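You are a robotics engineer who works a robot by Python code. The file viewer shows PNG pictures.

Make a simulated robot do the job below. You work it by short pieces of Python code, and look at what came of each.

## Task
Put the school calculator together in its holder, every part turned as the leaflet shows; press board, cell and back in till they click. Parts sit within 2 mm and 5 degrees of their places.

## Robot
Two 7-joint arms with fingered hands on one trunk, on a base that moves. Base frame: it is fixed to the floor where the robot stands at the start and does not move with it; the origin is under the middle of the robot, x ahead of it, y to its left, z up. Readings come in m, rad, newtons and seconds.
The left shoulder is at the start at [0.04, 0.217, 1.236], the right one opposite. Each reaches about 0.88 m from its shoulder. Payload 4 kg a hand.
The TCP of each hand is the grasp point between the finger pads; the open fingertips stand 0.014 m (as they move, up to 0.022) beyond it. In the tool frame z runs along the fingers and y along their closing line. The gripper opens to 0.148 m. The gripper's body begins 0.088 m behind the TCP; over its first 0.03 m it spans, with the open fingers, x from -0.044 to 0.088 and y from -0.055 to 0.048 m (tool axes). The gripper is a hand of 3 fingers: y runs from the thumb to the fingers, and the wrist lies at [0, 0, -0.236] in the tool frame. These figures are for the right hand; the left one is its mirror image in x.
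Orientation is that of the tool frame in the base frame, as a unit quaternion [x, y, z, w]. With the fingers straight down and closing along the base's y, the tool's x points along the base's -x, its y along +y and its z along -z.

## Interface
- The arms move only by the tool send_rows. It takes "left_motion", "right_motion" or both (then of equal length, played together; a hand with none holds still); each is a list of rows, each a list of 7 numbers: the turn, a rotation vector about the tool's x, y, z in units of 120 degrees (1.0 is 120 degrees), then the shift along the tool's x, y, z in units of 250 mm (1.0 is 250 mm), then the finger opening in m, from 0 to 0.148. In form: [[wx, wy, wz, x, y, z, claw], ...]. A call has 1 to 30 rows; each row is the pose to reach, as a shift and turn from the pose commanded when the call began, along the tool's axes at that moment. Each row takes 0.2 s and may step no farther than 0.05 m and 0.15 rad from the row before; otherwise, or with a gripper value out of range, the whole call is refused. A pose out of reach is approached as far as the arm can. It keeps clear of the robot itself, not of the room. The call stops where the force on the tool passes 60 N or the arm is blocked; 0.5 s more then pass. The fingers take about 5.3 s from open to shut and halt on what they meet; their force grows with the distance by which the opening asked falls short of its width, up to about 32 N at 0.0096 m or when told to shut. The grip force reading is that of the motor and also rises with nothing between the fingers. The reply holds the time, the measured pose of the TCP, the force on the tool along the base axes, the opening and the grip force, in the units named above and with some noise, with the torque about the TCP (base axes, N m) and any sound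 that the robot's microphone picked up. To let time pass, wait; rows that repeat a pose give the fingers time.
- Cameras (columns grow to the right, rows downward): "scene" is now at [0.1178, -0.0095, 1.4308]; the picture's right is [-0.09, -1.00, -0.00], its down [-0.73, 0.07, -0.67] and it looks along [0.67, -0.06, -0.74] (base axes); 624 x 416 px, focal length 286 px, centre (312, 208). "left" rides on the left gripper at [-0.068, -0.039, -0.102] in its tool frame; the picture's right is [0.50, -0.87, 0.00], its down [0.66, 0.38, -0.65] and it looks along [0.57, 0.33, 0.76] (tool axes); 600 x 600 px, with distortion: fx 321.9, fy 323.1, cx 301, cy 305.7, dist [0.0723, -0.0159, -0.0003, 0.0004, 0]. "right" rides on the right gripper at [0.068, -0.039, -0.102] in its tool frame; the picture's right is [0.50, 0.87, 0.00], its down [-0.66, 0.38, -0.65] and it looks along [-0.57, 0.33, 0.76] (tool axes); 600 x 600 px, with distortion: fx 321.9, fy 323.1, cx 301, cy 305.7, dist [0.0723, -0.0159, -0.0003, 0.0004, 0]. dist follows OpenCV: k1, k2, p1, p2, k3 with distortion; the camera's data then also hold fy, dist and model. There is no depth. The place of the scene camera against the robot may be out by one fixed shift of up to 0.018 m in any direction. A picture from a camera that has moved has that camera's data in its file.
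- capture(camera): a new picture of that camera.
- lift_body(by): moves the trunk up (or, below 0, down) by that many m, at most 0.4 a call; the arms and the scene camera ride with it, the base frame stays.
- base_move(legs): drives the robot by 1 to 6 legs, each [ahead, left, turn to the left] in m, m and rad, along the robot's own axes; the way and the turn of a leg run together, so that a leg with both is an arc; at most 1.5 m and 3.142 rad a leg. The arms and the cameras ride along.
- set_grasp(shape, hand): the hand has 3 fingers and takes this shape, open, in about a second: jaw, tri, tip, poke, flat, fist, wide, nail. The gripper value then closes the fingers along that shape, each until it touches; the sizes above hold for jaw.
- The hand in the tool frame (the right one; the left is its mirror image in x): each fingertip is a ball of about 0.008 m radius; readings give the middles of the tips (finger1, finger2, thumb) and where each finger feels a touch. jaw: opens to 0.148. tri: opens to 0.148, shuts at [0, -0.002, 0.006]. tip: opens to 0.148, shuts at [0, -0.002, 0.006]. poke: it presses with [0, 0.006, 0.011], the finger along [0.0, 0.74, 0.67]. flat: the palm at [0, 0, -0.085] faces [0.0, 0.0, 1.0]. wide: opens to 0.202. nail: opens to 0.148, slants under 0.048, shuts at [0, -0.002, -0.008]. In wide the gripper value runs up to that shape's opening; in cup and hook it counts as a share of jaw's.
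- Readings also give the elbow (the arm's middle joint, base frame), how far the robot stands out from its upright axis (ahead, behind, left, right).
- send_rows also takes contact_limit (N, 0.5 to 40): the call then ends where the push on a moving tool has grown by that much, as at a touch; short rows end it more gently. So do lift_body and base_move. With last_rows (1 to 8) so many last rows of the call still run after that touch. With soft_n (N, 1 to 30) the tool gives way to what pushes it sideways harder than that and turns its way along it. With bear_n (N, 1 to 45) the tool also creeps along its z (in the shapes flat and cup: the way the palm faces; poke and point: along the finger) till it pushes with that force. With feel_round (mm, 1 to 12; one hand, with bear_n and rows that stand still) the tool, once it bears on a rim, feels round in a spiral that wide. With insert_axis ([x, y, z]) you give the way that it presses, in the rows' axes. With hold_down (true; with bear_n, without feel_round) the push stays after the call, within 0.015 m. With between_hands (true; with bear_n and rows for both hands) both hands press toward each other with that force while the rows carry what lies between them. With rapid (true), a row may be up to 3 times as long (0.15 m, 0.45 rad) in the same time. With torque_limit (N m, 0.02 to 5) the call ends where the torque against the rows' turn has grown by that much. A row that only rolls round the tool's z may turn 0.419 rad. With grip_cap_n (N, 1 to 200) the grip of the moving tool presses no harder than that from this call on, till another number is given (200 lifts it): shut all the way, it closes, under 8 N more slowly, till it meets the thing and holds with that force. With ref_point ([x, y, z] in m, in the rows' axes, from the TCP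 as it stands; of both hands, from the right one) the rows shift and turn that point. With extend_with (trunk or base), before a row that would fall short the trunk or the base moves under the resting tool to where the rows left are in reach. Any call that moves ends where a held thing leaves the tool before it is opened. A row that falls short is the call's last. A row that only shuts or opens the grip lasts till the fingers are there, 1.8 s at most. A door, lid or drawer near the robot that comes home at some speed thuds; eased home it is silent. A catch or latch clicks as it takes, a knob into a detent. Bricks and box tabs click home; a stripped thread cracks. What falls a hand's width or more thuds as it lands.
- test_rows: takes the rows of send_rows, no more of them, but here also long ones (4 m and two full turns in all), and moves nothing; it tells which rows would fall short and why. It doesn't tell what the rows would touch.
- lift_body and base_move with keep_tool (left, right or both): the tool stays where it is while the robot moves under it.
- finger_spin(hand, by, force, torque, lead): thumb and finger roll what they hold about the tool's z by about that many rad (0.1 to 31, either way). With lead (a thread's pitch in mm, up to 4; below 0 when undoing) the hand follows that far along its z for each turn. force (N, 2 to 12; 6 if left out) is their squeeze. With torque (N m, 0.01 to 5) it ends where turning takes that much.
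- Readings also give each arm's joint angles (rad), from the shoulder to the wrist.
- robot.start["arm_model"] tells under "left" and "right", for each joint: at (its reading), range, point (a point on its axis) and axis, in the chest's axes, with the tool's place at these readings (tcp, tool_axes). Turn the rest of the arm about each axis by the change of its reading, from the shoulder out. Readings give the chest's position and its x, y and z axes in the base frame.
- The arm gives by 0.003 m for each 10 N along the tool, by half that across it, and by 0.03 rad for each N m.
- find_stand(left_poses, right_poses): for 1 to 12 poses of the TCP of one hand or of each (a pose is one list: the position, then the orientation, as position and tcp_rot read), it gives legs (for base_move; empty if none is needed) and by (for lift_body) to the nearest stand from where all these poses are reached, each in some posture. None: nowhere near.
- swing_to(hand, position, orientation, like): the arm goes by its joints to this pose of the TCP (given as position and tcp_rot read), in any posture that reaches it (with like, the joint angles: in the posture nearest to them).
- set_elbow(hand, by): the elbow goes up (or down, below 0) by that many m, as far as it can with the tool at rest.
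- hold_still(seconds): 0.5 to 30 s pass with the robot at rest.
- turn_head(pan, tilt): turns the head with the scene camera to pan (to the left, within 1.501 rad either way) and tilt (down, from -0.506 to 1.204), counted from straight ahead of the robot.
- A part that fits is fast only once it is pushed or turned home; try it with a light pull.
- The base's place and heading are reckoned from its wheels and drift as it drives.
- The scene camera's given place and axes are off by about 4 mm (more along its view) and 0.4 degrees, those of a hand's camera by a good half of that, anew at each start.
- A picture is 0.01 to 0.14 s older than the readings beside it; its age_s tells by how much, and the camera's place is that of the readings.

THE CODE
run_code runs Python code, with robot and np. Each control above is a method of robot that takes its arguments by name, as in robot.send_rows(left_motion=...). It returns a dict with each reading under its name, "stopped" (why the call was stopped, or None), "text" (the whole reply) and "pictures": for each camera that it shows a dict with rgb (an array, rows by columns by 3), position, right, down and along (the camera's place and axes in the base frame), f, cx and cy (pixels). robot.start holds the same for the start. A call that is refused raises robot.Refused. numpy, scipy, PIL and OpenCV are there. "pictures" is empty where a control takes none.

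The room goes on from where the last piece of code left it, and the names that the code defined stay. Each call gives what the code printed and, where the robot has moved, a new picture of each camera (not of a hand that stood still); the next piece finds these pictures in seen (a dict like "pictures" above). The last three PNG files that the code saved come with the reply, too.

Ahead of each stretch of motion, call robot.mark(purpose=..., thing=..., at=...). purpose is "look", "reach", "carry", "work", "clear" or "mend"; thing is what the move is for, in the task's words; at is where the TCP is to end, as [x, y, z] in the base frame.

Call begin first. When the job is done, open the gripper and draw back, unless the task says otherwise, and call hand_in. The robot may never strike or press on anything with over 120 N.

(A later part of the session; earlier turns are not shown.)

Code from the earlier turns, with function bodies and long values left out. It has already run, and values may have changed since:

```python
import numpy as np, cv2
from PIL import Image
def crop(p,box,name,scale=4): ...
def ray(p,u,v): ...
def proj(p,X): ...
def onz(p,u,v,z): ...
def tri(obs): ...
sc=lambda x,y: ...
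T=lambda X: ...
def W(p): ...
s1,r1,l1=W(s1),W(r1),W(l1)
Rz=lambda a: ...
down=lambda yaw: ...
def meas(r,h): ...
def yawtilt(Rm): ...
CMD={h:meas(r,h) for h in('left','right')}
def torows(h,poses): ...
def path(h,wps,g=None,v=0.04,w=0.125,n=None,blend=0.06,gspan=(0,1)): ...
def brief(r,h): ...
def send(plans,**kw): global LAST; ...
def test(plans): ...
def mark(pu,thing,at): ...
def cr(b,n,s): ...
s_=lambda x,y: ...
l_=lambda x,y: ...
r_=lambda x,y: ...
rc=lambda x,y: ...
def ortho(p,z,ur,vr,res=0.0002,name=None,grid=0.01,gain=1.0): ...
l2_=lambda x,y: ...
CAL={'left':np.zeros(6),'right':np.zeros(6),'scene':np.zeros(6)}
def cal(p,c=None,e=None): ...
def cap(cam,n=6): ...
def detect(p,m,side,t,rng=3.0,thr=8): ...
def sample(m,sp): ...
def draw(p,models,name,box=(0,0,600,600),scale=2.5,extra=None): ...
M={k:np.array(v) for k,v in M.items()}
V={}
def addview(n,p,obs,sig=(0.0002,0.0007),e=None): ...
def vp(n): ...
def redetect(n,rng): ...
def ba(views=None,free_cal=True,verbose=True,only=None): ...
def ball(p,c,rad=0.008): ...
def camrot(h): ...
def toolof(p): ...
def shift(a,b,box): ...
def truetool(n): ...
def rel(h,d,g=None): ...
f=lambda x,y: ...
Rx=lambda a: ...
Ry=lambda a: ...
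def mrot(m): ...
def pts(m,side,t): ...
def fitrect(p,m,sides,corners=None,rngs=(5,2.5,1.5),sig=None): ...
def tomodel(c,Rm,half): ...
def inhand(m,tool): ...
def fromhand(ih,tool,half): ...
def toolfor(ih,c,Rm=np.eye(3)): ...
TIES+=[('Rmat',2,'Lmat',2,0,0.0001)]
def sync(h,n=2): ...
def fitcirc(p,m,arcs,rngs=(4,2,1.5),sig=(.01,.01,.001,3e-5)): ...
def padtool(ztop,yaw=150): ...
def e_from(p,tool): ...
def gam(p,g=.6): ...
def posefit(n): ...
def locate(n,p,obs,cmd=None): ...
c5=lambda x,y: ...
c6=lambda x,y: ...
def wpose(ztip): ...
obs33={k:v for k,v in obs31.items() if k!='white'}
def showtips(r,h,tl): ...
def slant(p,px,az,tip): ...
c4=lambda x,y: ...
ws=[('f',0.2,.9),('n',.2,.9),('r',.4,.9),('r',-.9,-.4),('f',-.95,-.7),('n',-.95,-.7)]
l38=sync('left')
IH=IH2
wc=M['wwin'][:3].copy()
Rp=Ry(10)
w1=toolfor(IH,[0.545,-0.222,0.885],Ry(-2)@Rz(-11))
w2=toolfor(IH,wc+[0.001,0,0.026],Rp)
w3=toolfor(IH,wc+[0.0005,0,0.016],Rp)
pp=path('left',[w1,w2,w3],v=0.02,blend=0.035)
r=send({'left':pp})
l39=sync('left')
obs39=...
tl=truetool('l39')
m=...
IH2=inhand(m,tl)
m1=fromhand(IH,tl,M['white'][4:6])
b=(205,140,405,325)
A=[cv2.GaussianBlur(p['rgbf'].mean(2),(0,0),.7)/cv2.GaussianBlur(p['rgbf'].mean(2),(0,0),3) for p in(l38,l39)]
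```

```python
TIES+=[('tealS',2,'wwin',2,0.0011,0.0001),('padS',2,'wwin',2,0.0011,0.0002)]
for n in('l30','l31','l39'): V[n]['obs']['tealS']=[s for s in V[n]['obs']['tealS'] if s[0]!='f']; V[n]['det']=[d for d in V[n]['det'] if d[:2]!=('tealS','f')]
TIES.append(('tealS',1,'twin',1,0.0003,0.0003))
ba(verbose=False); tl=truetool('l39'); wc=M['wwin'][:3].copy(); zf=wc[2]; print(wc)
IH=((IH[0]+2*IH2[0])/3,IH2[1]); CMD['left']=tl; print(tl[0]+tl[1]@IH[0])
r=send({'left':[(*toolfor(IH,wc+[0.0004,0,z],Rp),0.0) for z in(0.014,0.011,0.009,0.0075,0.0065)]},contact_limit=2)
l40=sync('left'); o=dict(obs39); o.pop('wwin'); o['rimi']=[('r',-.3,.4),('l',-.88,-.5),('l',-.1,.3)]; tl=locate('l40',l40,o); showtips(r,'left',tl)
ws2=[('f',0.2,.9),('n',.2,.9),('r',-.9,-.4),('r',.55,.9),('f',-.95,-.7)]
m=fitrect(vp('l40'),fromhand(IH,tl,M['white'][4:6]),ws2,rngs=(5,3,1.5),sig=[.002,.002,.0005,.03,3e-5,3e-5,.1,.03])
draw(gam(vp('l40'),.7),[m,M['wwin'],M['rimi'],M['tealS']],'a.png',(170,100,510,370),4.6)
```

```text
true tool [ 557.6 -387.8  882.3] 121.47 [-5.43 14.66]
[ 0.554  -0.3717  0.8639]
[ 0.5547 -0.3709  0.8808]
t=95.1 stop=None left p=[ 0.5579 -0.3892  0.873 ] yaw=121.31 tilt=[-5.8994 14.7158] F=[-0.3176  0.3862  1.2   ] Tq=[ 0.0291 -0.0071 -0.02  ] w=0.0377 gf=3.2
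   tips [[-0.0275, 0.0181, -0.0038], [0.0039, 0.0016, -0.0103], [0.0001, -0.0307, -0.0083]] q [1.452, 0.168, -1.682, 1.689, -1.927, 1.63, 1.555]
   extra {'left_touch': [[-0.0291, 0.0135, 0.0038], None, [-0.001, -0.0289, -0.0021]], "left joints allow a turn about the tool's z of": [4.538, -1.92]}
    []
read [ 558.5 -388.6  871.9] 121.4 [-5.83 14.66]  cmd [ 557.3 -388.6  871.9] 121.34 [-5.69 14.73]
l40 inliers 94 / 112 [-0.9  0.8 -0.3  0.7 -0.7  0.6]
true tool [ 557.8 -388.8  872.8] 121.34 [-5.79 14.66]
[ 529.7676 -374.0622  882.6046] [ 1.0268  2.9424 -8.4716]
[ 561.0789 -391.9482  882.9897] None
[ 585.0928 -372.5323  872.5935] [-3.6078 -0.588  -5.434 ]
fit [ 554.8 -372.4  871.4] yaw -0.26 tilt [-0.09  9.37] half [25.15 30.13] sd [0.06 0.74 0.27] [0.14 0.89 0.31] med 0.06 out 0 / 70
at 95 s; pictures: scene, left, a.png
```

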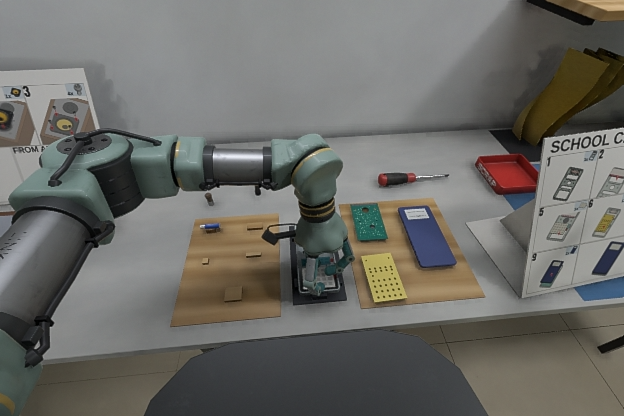

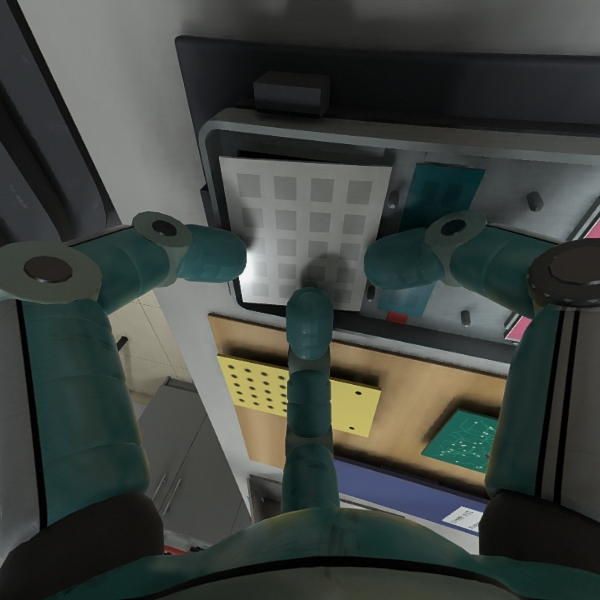

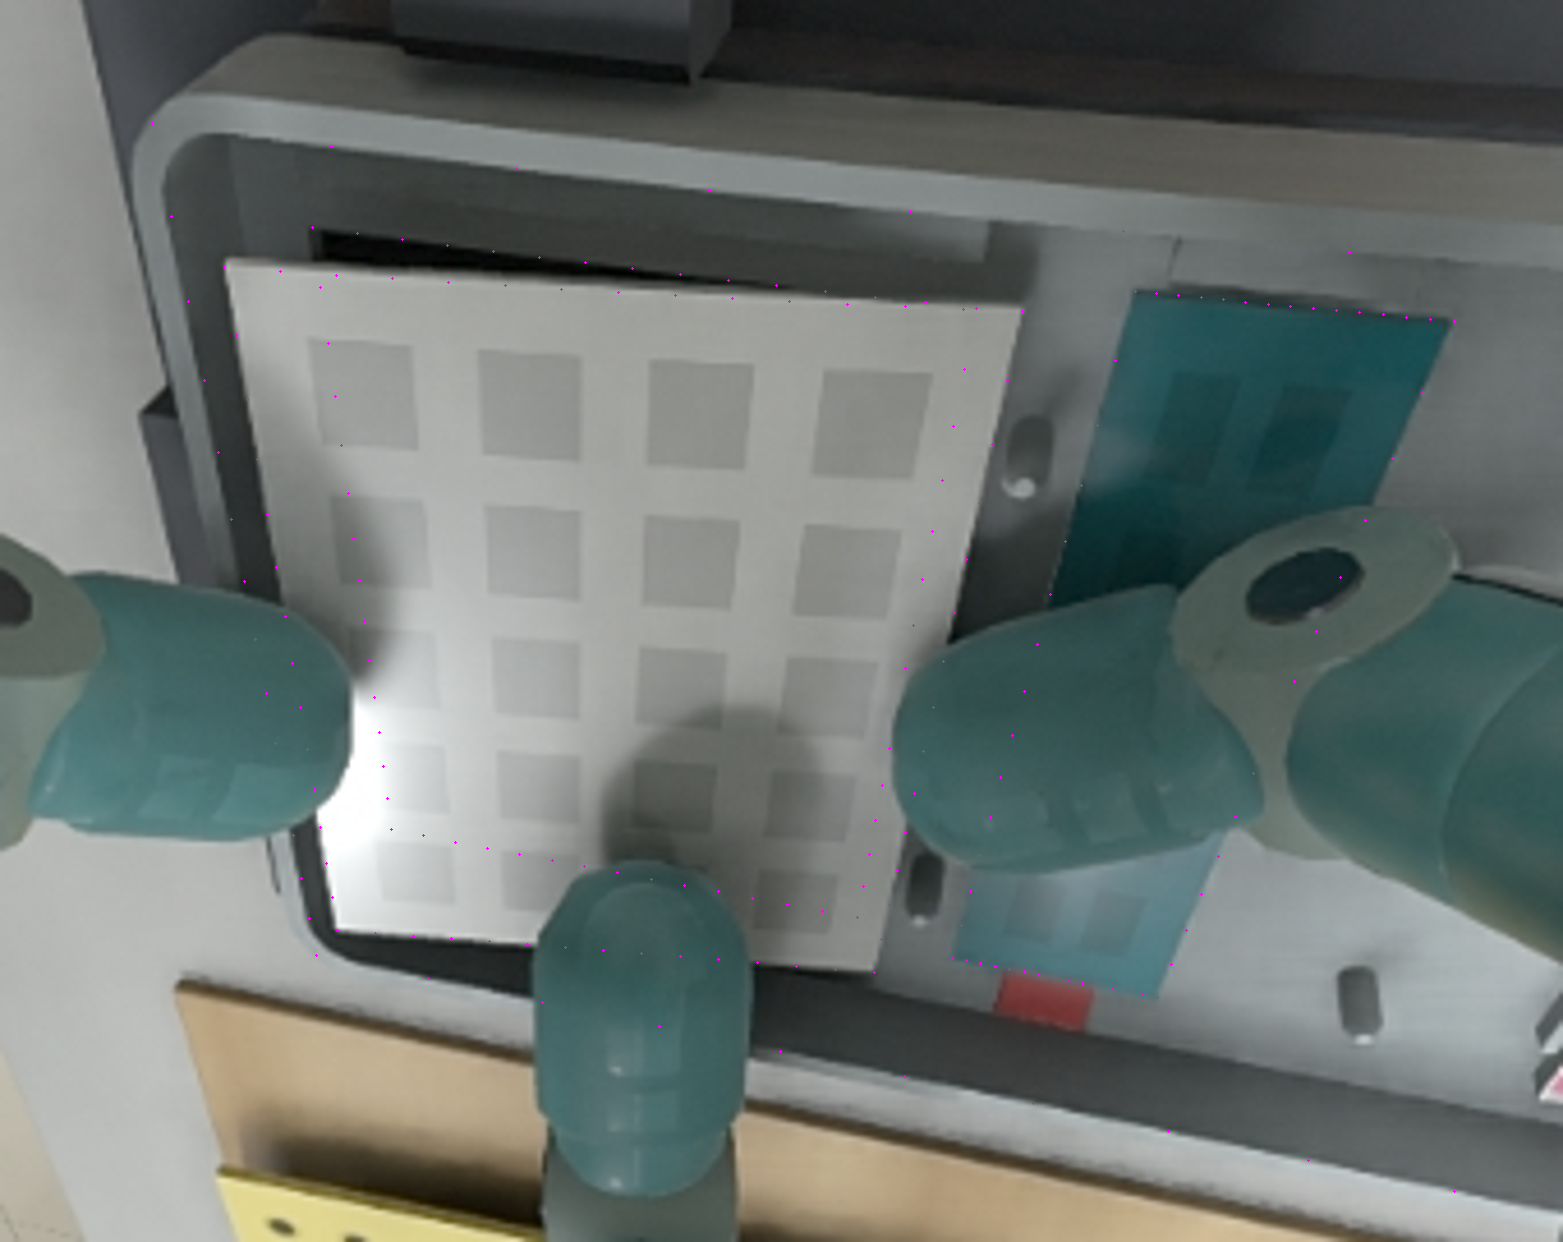

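```python
CMD['left']=(tl[0]-[0,0,0.0005],tl[1])
r=send({'left':[rel('left',[0.0005,0.0002,0]),rel('left',[0.0003,-0.0003,0.0002],0.041),rel('left',[-0.0002,-0.0009,0.001],0.044),rel('left',[-0.0004,-0.001,0.003],0.047),rel('left',[-0.0004,-0.001,0.006],0.050),rel('left',[-0.0004,-0.001,0.008],0.050)]})
l41=sync('left'); tl=locate('l41',l41,o); showtips(r,'left',tl)
M['whiteS']=np.r_[wc[:2],zf+0.0011,0,M['white'][4:]]
draw(gam(vp('l41'),.7),[M['whiteS'],M['rimi'],M['tealS']],'a.png',(170,100,510,370),4.6)
```

```text
t=97.9 stop=None left p=[ 0.5575 -0.3916  0.8804] yaw=121.41 tilt=[-5.7792 14.9002] F=[ 0.3674 -0.6042 -0.2   ] Tq=[ 0.0047  0.0194 -0.02  ] w=0.0499 gf=0.2
   tips [[-0.0285, 0.0158, -0.0075], [0.0287, 0.0163, -0.0066], [0.0, -0.0332, -0.006]] q [1.463, 0.168, -1.676, 1.696, -1.92, 1.639, 1.559]
   extra {'left_touch': [[-0.0254, 0.0118, 0.0], None, [-0.0034, -0.0319, 0.0011]], "left joints allow a turn about the tool's z of": [4.538, -1.92]}
    []
read [ 557.1 -390.   880.1] 121.45 [-5.91 14.79]  cmd [ 557.4 -389.8  880.3] 121.34 [-5.79 14.66]
l41 inliers 96 / 112 [-0.5 -0.6  0.8 -0.3  1.   2.5]
true tool [ 556.6 -390.2  879.3] 121.4 [-5.93 14.65]
[ 530.8559 -373.0833  891.9801] [ 2.9795 -1.3913 -8.4289]
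[ 559.6902 -422.3863  888.7102] None
[ 585.2927 -372.7889  876.1044] [-4.6093  1.526  -6.3313]
at 98 s; pictures: scene, left, a.png
```

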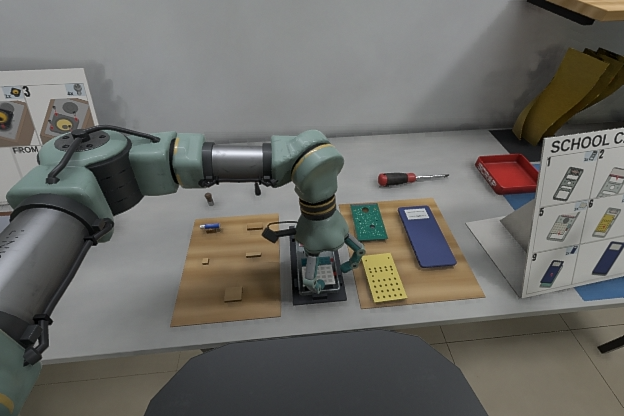

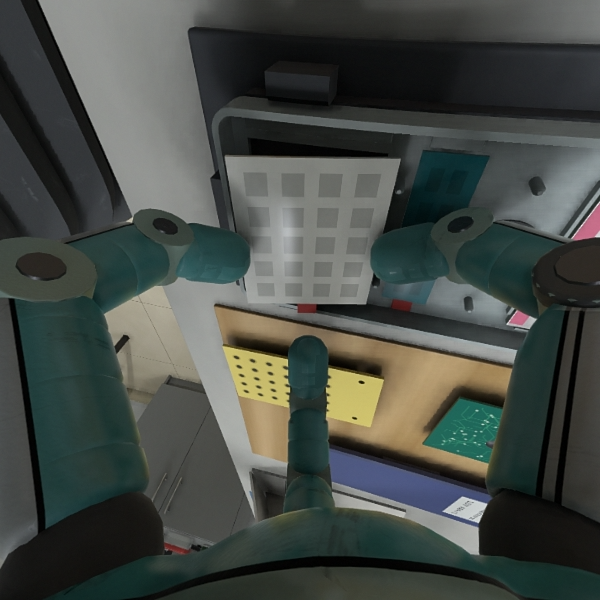

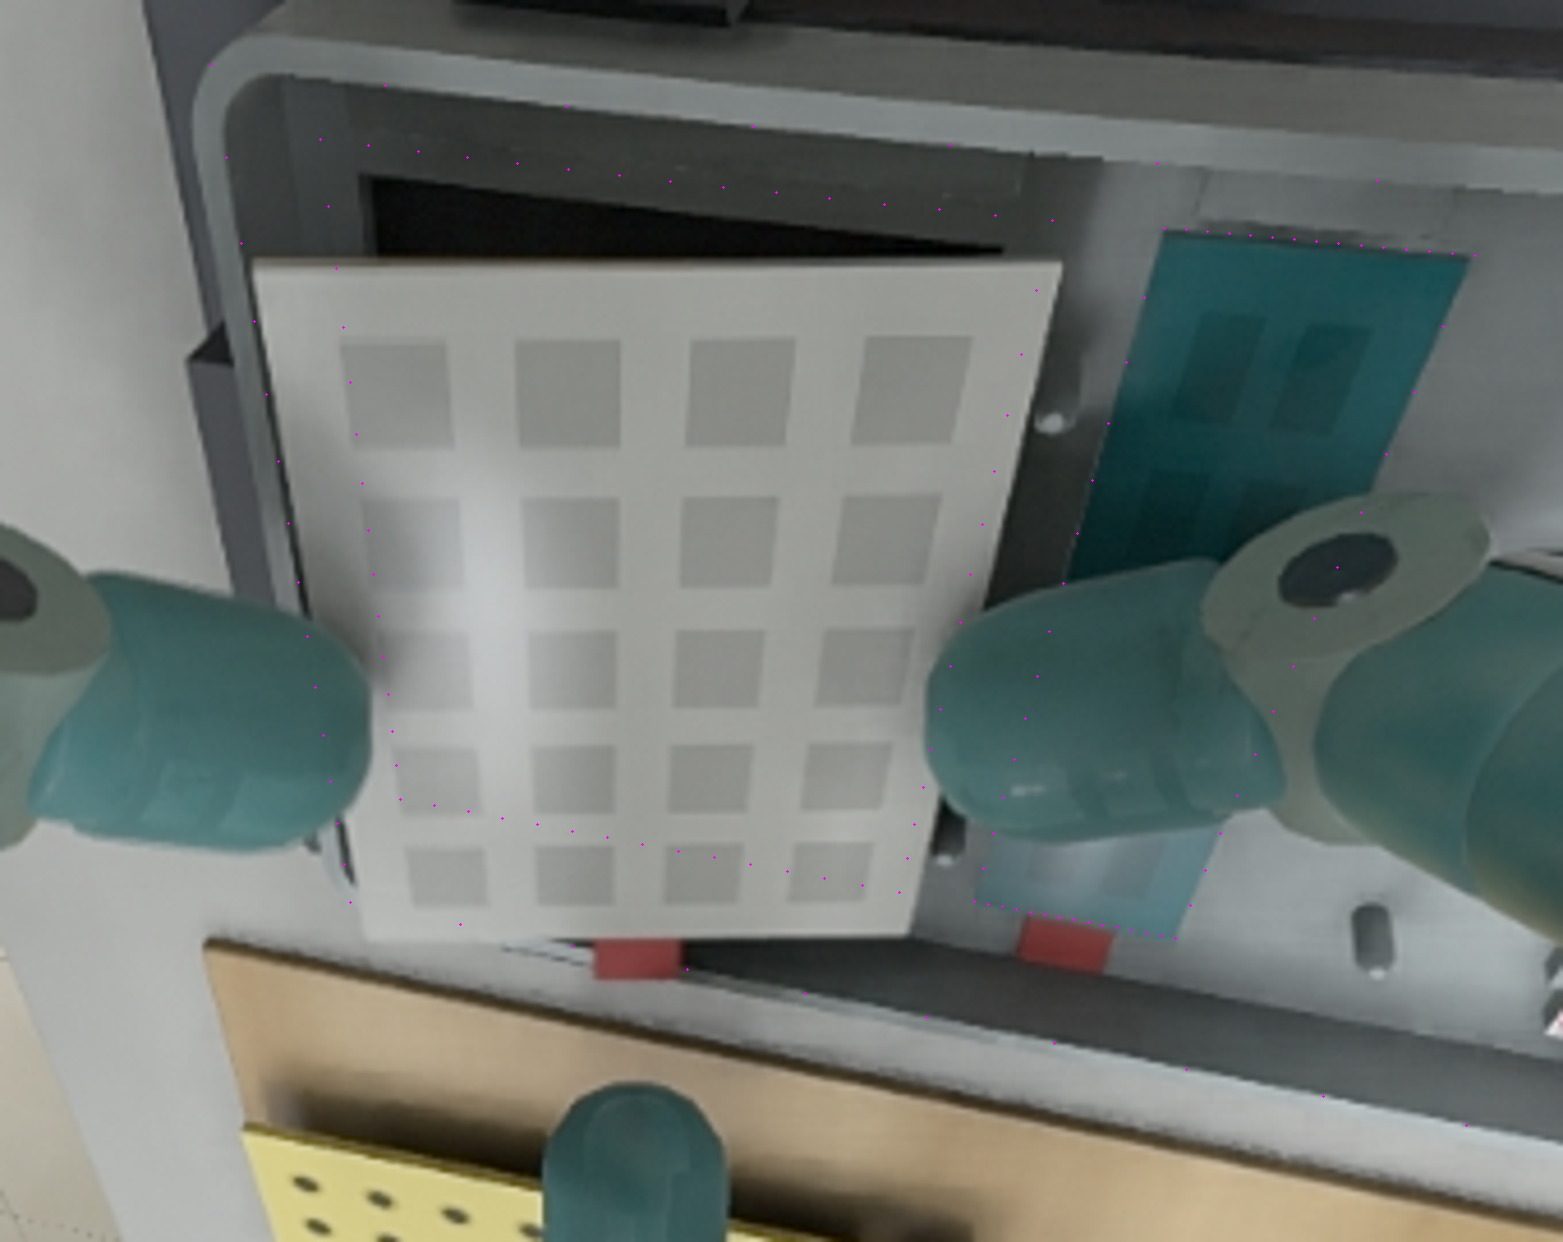

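```python
l41=sync('left'); o41=dict(o); o41['wwin']=[('l',-.9,.7),('n',.7,.95)]; tl=locate('l41',l41,o41)
c46=lambda x,y:np.array([170+x/4.6-.5,100+y/4.6-.5])
ws3=[('f',0.2,.9),('n',.3,.9),('r',.3,.9),('f',-.95,-.7)]
m=fitrect(vp('l41'),m,ws3+['l'],dict(nl=c46(254,264),fl=c46(1061,262),fr=c46(909,935),nr=c46(367,941)),rngs=(1.5,))
m=fitrect(vp('l41'),m,ws3,rngs=(1.5,),sig=[.002,.002,.002,.03,3e-5,3e-5,.1,.03])
```

```text
read [ 557.2 -390.   880.1] 121.45 [-5.91 14.78]  cmd [ 557.4 -389.8  880.3] 121.34 [-5.79 14.66]
l41 inliers 109 / 140 [-0.4 -0.7  0.8 -0.5  0.9  2.5]
true tool [ 556.6 -390.2  879.2] 121.39 [-5.94 14.65]
fit [ 555.8 -372.2  877.2] yaw -0.28 tilt [-0.18 13.73] half [25.15 30.13] sd [0.14 0.12 0.19] [0.15 0.3  1.11] med 0.07 out 0 / 55
fit [ 555.8 -372.6  877.1] yaw -0.24 tilt [ 0.22 14.09] half [25.15 30.13] sd [0.14 1.03 0.4 ] [0.2  1.09 1.1 ] med 0.06 out 0 / 55
at 98 s; pictures: none, as the robot has not moved
```

```python
m[:3]=[0.5558,-0.3723,0.8772]; IH=inhand(m,tl); CMD['left']=tl
r=send({'left':[rel('left',[-0.0007,0.0005,-0.0018]),rel('left',[-0.0008,0.0006,-0.0035])]})
l42=sync('left'); o41['wwin']=[('l',-.9,.3),('n',.75,.95)]; tl=locate('l42',l42,o41); showtips(r,'left',tl)
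m=fitrect(vp('l42'),fromhand(IH,tl,M['white'][4:6]),ws3+['l'],rngs=(3,1.5))
```

```text
t=99.1 stop=None left p=[ 0.5563 -0.3904  0.8762] yaw=121.31 tilt=[-5.7631 14.8999] F=[-0.0947 -0.3886 -0.7   ] Tq=[ 0.0462 -0.0216 -0.01  ] w=0.0504 gf=0.1
   tips [[-0.0285, 0.0171, -0.0061], [0.0287, 0.0163, -0.0066], [0.0003, -0.0325, -0.0062]] q [1.457, 0.168, -1.679, 1.698, -1.925, 1.634, 1.562]
   extra {'left_touch': [[-0.0294, 0.0129, 0.0004], None, [-0.0004, -0.0287, -0.0004]], "left joints allow a turn about the tool's z of": [4.538, -1.92]}
    []
read [ 555.2 -390.6  874.8] 121.24 [-5.91 14.9 ]  cmd [ 555.8 -389.6  875.7] 121.39 [-5.94 14.65]
l42 inliers 103 / 140 [-0.2  0.4 -1.2 -0.2  3.7  0.7]
true tool [ 555.7 -390.1  875.9] 121.36 [-5.92 14.71]
[ 528.6111 -373.6856  887.606 ] [ 1.3294  2.2345 -7.3444]
[ 558.8271 -422.2082  885.3069] None
[ 584.0842 -373.2205  873.0416] [-4.9432 -1.9163 -4.5236]
fit [ 554.5 -372.5  874.4] yaw 0.07 tilt [-1.02 15.24] half [25.14 30.13] sd [0.1  0.11 0.18] [0.13 0.25 0.73] med 0.06 out 1 / 70
at 99 s; pictures: scene, left
```

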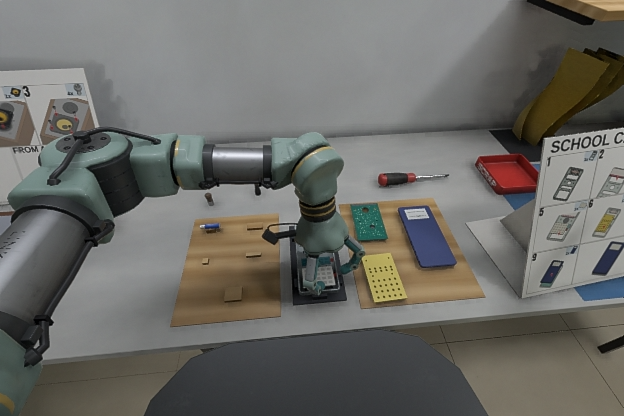

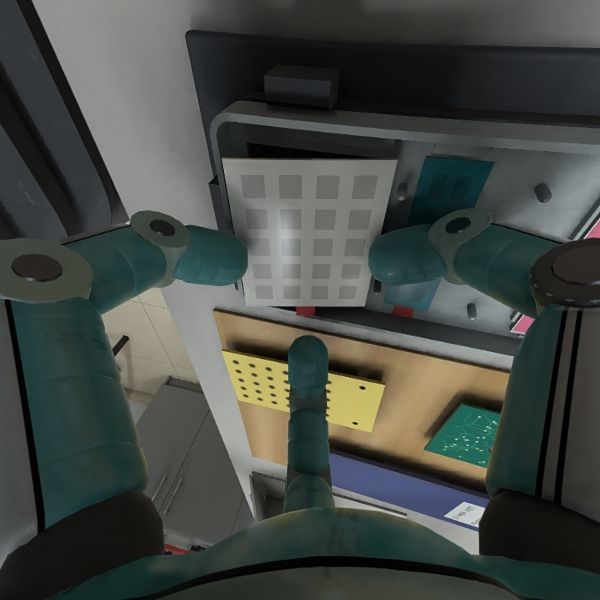

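```python
r=send({'left':[rel('left',[0.0006,0.0010,-0.0002])]})
l43=sync('left'); tl=locate('l43',l43,o41); showtips(r,'left',tl)
m=fitrect(vp('l43'),m,ws3+['l'],rngs=(5,3,1.5))
```

```text
t=99.8 stop=None left p=[ 0.5558 -0.3891  0.8747] yaw=121.41 tilt=[-5.7792 14.9002] F=[-0.1682 -0.2678 -0.9   ] Tq=[-0.0218 -0.005   0.02  ] w=0.0504 gf=0.1
   tips [[-0.0279, 0.0167, -0.0075], [0.0287, 0.0163, -0.0066], [0.0003, -0.0325, -0.0062]] q [1.457, 0.169, -1.679, 1.698, -1.925, 1.634, 1.56]
   extra {'left_touch': [[-0.0289, 0.0126, 0.0005], None, [-0.0007, -0.029, 0.0001]], "left joints allow a turn about the tool's z of": [4.538, -1.92]}
    []
read [ 555.5 -389.8  875.9] 121.38 [-5.88 14.78]  cmd [ 556.4 -388.6  875.5] 121.39 [-5.94 14.65]
l43 inliers 106 / 140 [ 0.4 -0.7 -0.3 -0.6  1.8  1.4]
true tool [ 556.  -389.1  875.5] 121.4 [-5.92 14.65]
[ 529.8368 -372.9708  888.4621] [ 0.8226  2.1187 -8.7547]
[ 559.0986 -421.3038  884.97  ] None
[ 584.3333 -372.2962  872.738 ] [-4.9726 -1.561  -5.0771]
fit [ 554.9 -371.6  873.9] yaw 0.36 tilt [-0.76 14.79] half [25.14 30.13] sd [0.1  0.11 0.18] [0.13 0.25 0.71] med 0.06 out 1 / 70
at 100 s; pictures: scene
```

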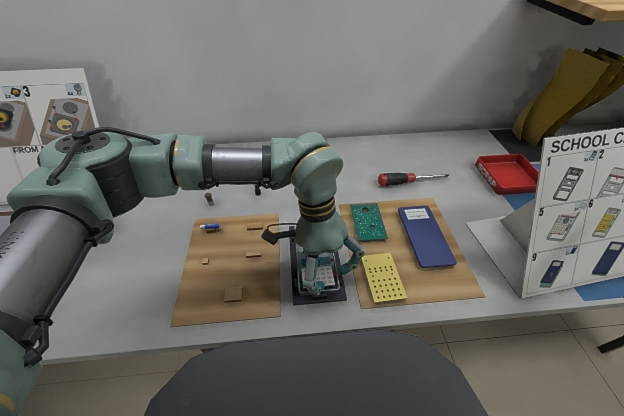

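```python
r=send({'left':[rel('left',[0,-0.0003,0.0015],0.054),rel('left',[0,-0.0005,0.0048],0.0585)]})
l44=sync('left'); tl=locate('l44',l44,o); showtips(r,'left',tl)
draw(gam(vp('l44'),.7),[M['whiteS'],M['rimi'],M['tealS']],'a.png',(170,100,510,370),4.6)
```

```text
t=100.7 stop=None left p=[ 0.5559 -0.3885  0.8813] yaw=121.41 tilt=[-5.7548 14.7414] F=[ 0.5617 -0.6515 -0.1   ] Tq=[-0.0047 -0.0194 -0.02  ] w=0.0579 gf=0.1
   tips [[-0.0332, 0.0181, -0.0021], [0.0325, 0.0175, -0.0022], [0.0, -0.0359, -0.0021]] q [1.464, 0.171, -1.676, 1.702, -1.92, 1.639, 1.56]
   extra {"left joints allow a turn about the tool's z of": [4.538, -1.92]}
    []
read [ 557.1 -388.7  879.8] 121.3 [-5.87 14.74]  cmd [ 556.4 -389.1  880.3] 121.39 [-5.94 14.65]
l44 inliers 84 / 112 [-1.3 -0.2  0.7 -2.7  3.  -0.5]
true tool [ 556.1 -389.3  879.6] 121.46 [-6.02 14.63]
[ 524.6867 -369.8848  887.9473] None
[ 559.1303 -425.7609  885.0561] None
[ 586.0255 -370.8648  871.984 ] None
at 101 s; pictures: scene, left, a.png
```

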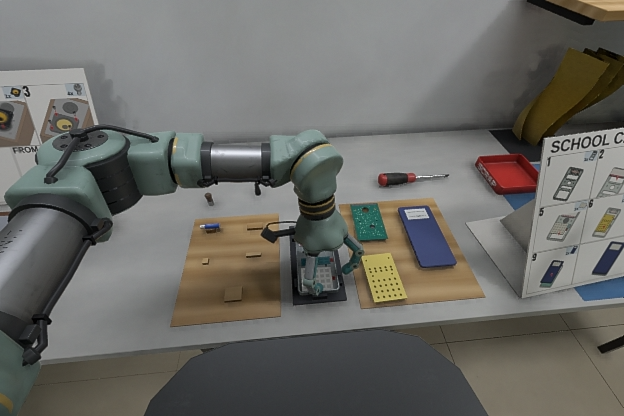

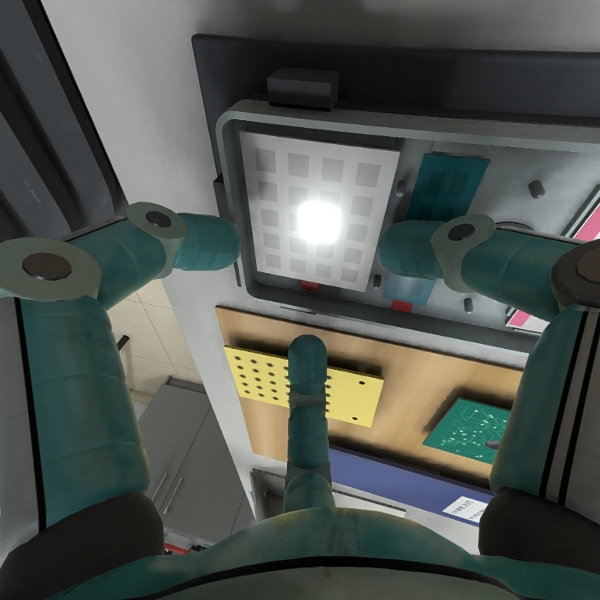

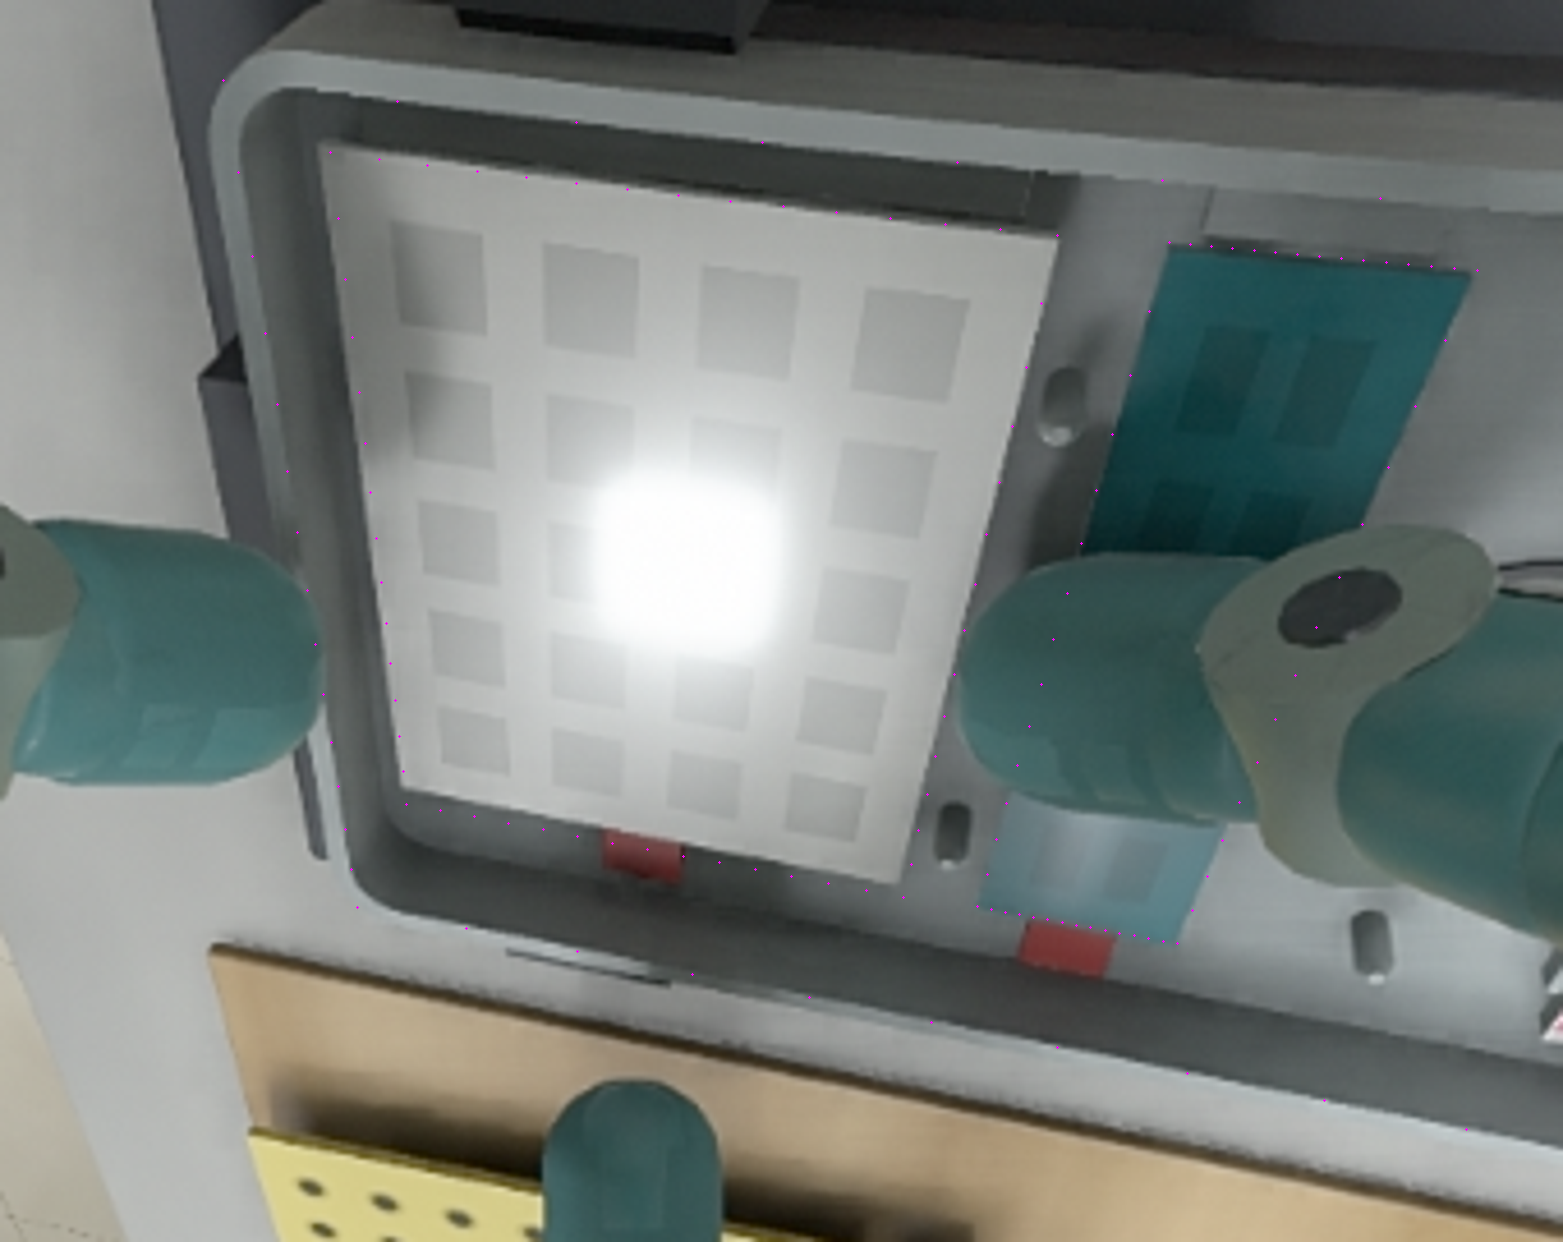

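```python
l44=sync('left'); tl=locate('l44',l44,o)
m=fitrect(vp('l44'),M['whiteS'],['f','n','l',('r',.3,.9),('r',-.9,-.3)],rngs=(4,2,1.5)); M['whiteS'][[0,1,3]]=m[[0,1,3]]
for i in(4,5): TIES.append(('whiteS',i,'white',i,0,0.00005))
TIES.append(('whiteS',2,'wwin',2,0.0011,0.0001))
A=lambda x,y:(vp('l2'),270+x/6-.5,270+y/6-.5); B=lambda x,y:(vp('l10'),x/3-.5,y/3-.5); C=lambda x,y:(r1,x/3-.5,y/3-.5); E=lambda x,y:(vp('l26'),x/2.7-.5,y/2.7-.5); F=lambda x,y:(vp('l39'),x/2.7-.5,y/2.7-.5); G=lambda x,y:(vp('l18'),x/2.7-.5,y/2.7-.5)
for n,ob in [('mat nl',[A(410,995),E(545,997),F(603,934),C(1434,381)]),('mat nr',[A(556,1120),E(645,1091),F(649,1071),C(1303,289)]),('mat fl',[A(877,851),B(697,995),E(936,952),F(1031,1020),C(1245,620)]),('mat fr',[A(991,999),B(744,1124),E(966,1060),F(997,1149),C(1127,553)]),
 ('brd nl',[A(1100,795),E(1116,936),F(1238,1072),G(696,1065),C(1178,691)]),('brd nr',[A(1185,962),E(1099,1058),F(1138,1196),G(584,1190),C(1064,621)]),('brd fl',[B(1371,1004),C(1042,851)]),('brd fr',[B(1274,1136),C(936,797)]),
 ('hole fl',[A(831,892),B(649,1016),F(973,1029),C(1249,588)]),('hole fr',[A(920,998),B(694,1112),F(954,1127),E(921,1053),C(1159,536)]),('hole nl',[A(666,952),B(495,1029),E(754,997),C(1305,503)]),('hole nr',[A(747,1035),B(553,1108),C(1226,455)]),
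 ('bh nl',[B(1109,1032),C(1083,765)]),('bh nr',[B(1080,1110),C(1017,728)]),('bh fl',[B(1271,1026),C(1044,821)]),('bh fr',[B(1214,1118),C(968,780)]),('big',[B(1232,1076),C(1009,797)]),('label nl',[B(1026,1226),C(894,647)]),('label fr',[B(1099,1276),C(764,650)])]:
    X,e=tri(ob); print(n,np.round(X*1000,1),np.round(np.array(e)*1000,1))
_=ortho(vp('l10'),0.8625,(0.58,0.78),(-0.56,-0.45),0.00018,'a.png',gain=1.2)
_=ortho(r1,0.8625,(0.48,0.78),(-0.70,-0.44),0.00025,'b.png')
```

```text
read [ 557.1 -388.7  879.8] 121.3 [-5.87 14.74]  cmd [ 556.4 -389.1  880.3] 121.39 [-5.94 14.65]
l44 inliers 84 / 112 [-1.3 -0.2  0.7 -2.7  3.  -0.5]
true tool [ 556.1 -389.3  879.6] 121.46 [-6.02 14.63]
fit [ 553.8 -370.7  865.8] yaw -0.84 tilt [ 2.91 -0.02] half [25.14 30.13] sd [0.07 0.15 0.25] [0.16 0.23 0.33] med 0.07 out 0 / 70
mat nl [ 497.8 -473.6  861.5] [0.3 0.1 0.4 0. ]
mat nr [ 501.2 -537.8  862.4] [0.5 0.3 0.4 1. ]
mat fl [ 600.  -469.6  861.6] [0.3 0.  0.5 0.2 0.3]
mat fr [ 602.2 -533.2  861.9] [0.2 0.3 0.2 0.7 0.4]
brd nl [ 641.4 -471.7  861. ] [0.2 0.1 1.7 0.5 1.1]
brd nr [ 639.6 -538.4  861.5] [0.2 0.5 1.  0.3 1. ]
brd fl [ 748.8 -473.   861.2] [1.3 1.3]
brd fr [ 747.1 -539.9  861.6] [1.2 1.2]
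hole fl [ 588.  -478.   861.8] [0.2 0.5 0.5 0.2]
hole fr [ 589.9 -526.   862. ] [0.1 0.4 0.4 0.1 0.1]
hole nl [ 551.4 -483.2  862. ] [0.  0.3 0.2 0.1]
hole nr [ 553.1 -523.3  862. ] [0.1 0.3 0.3]
bh nl [ 694.3 -486.4  861. ] [0.3 0.3]
bh nr [ 693.1 -526.5  861.3] [0.1 0.1]
bh fl [ 731.3 -483.6  861. ] [0.2 0.2]
bh fr [ 729.7 -531.2  861. ] [0.3 0.3]
big [ 728.3 -507.6  860.9] [0.5 0.5]
label nl [ 684.8 -599.2  866. ] [0.3 0.3]
label fr [ 715.6 -648.8  865.6] [0.6 0.6]
at 101 s; pictures: a.png, b.png
```

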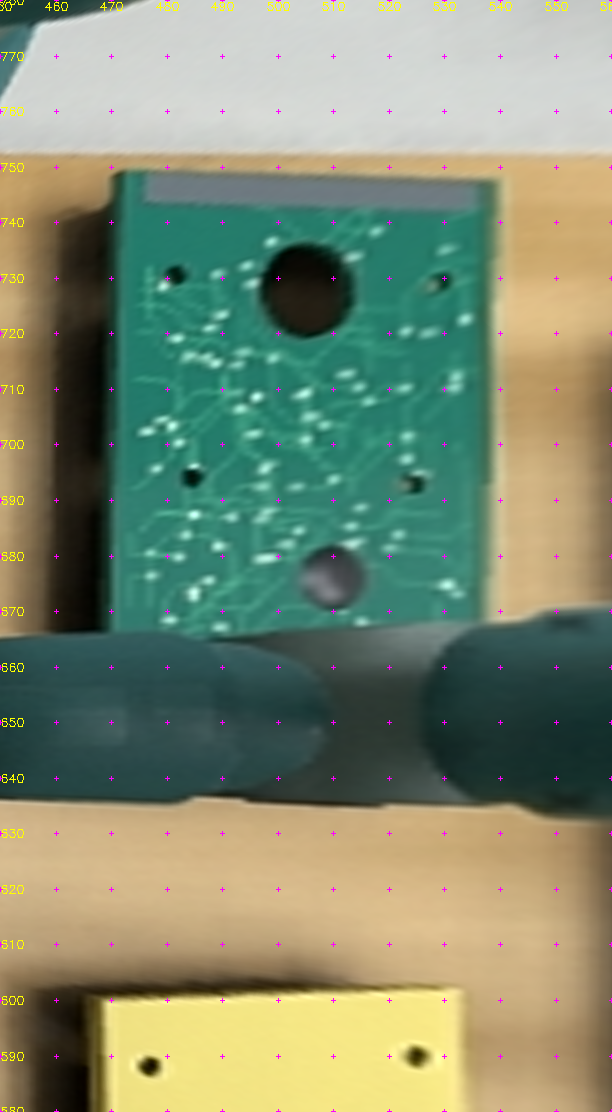

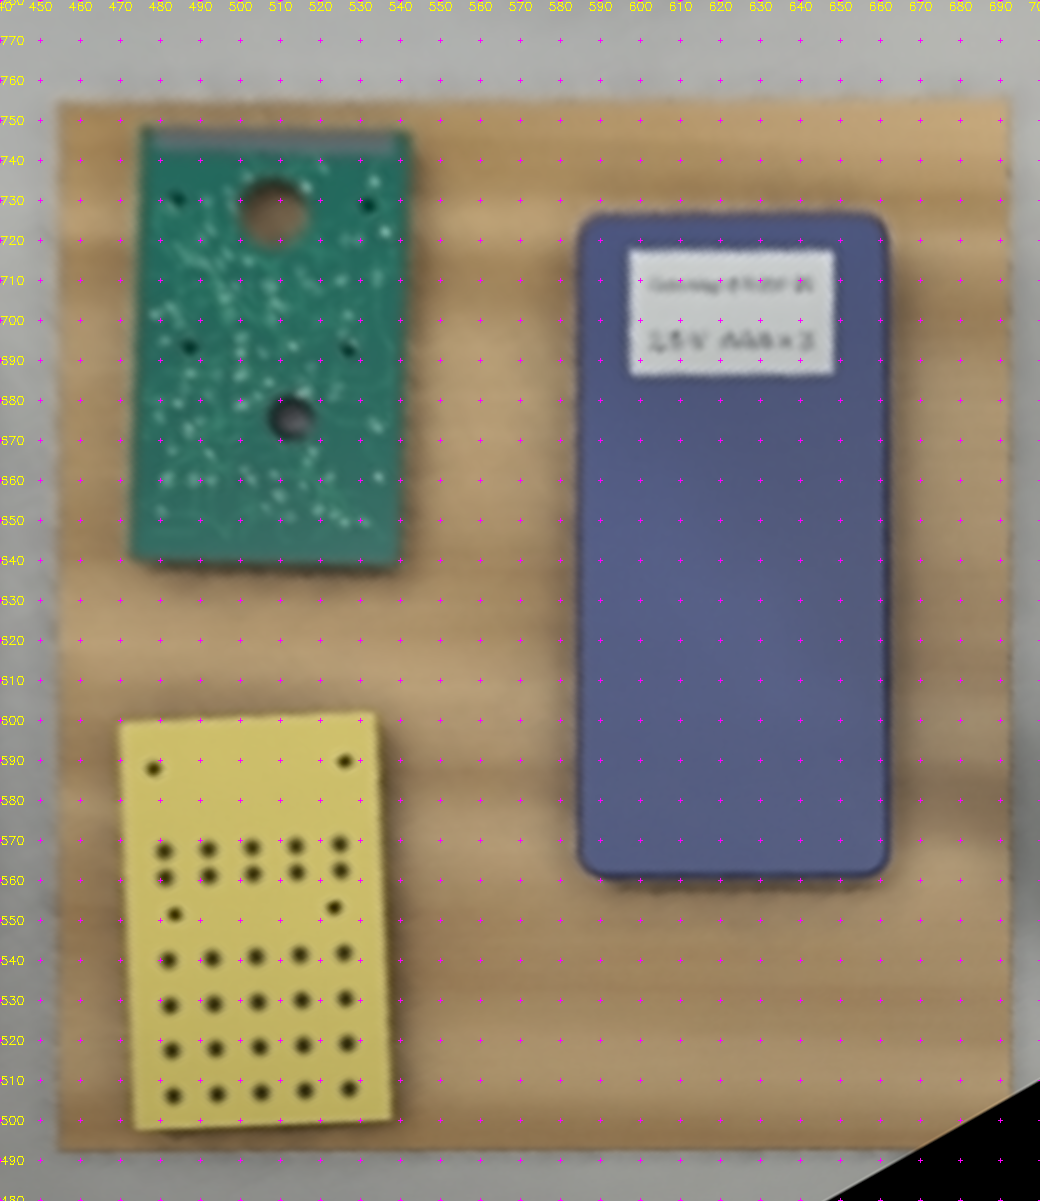

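```python
o44={'tealS':[('l',-.9,-.45),('r',-.9,-.3),('r',.65,.9),('l',.65,.9),('f',.6,.9),('f',-.9,-.6)],'rimi':[('r',-.85,.4),('l',-.88,-.4),('n',-.8,-.5),('n',.4,.75)],'hold':[('n',.5,.9)],'Rmat':[('n',.6,.95),('n',-.9,-.1)]}
tl=locate('l44',l44,o44)
m=fitrect(vp('l44'),m,['f','n','l',('r',.3,.9),('r',-.9,-.3)],rngs=(2,1.5))
for s in 'fn': print(pts(m,s,np.array([-1.,1]))*1000)
draw(gam(vp('l44'),.7),[m,M['rimi'],M['tealS']],'a.png',(170,100,510,370),4.6)
```

```text
l44 inliers 130 / 182 [-1.2 -0.1  0.8 -1.3  2.3 -1.4]
true tool [ 556.1 -389.3  879.6] 121.46 [-5.94 14.69]
fit [ 553.8 -370.6  865.8] yaw -0.85 tilt [2.99 0.04] half [25.14 30.13] sd [0.07 0.15 0.25] [0.16 0.23 0.33] med 0.07 out 0 / 70
[[ 578.4829 -401.0947  864.1534]
 [ 579.3786 -340.918   867.2943]]
[[ 528.2002 -400.35    864.2267]
 [ 529.096  -340.1734  867.3676]]
at 101 s; pictures: a.png
```

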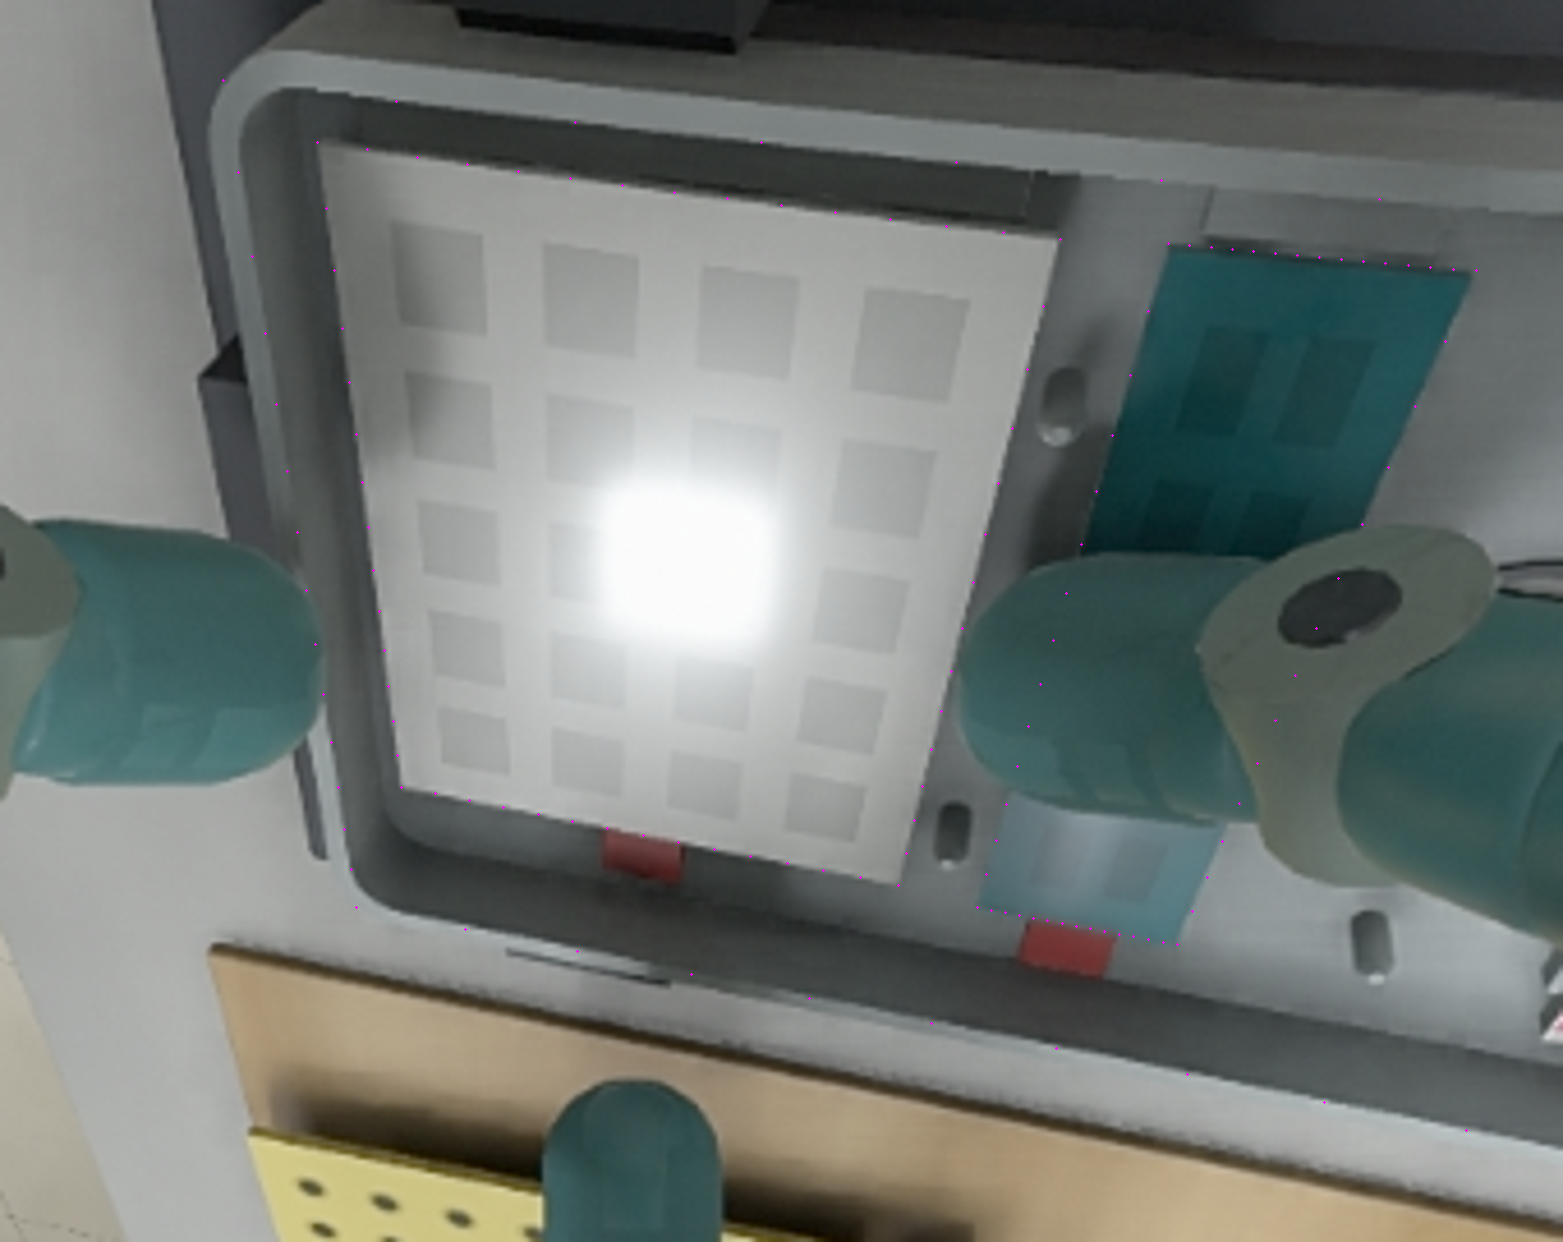

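```python
CMD['left']=(tl[0]+[0.0002,0.0001,0.0004],tl[1]); Rc=tl[1]
th_=Rc@[0,-0.031,-0.008]
pt=np.array([0.549,-0.369,0.8665+0.008])-th_; print(pt)
mark('mend','white key plate',pt)
r=send({'left':path('left',[(CMD['left'][0]+[-0.004,0,0.004],Rc),(pt+[0.003,0,0.005],Rc),(pt+[0,0,0.0025],Rc)],n=6,g=0.045,gspan=(0,.6))})
r=send({'left':[(pt+[0,0,z],Rc,0.045) for z in(0.001,0,-0.0008,-0.0016,-0.0024)]},contact_limit=1.5)
l45=sync('left'); crop(gam(l45,.7),(100,60,600,380),'a.png',3.2)
```

```text
[ 0.5216 -0.3856  0.8752]
t=102.7 stop=None left p=[ 0.5222 -0.3852  0.8788] yaw=121.41 tilt=[-5.7792 14.9002] F=[ 0.8246  0.0049 -0.9   ] Tq=[-0.0024 -0.0097  0.    ] w=0.0468 gf=0.0
   tips [[-0.0259, 0.0154, -0.0081], [0.0261, 0.0146, -0.0081], [0.0002, -0.0306, -0.0074]] q [1.447, 0.19, -1.672, 1.836, -1.958, 1.627, 1.686]
   extra {"left joints allow a turn about the tool's z of": [4.712, -1.92]}
    []
t=104.2 stop=stopped in row 5 (left hand): the force on the tool changed by as much as was asked; the commanded pose now lies on the row's line, as far along as the tool got left p=[ 0.5217 -0.3849  0.8766] yaw=121.31 tilt=[-5.7147 14.5823] F=[ 0.4646 -0.6278  1.1   ] Tq=[ 0.0102 -0.0848 -0.01  ] w=0.0468 gf=0.1
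   tips [[-0.0259, 0.0154, -0.0081], [0.0261, 0.0146, -0.0081], [-0.0007, -0.0297, -0.0076]] q [1.443, 0.188, -1.676, 1.836, -1.965, 1.623, 1.688]
   extra {'left_touch': [None, None, [-0.0002, -0.0544, -0.0057]], "left joints allow a turn about the tool's z of": [4.712, -1.92], 'stopped in row 5 (left hand)': "the force on the tool changed by as much as was asked; the commanded pose now lies on the row's line, as far along as the tool got"}
    []
read [ 522.2 -385.2  876.3] 121.35 [-5.81 14.68]  cmd [ 521.7 -384.9  876.6] 121.46 [-5.94 14.69]
at 104 s; pictures: scene, left, a.png
```

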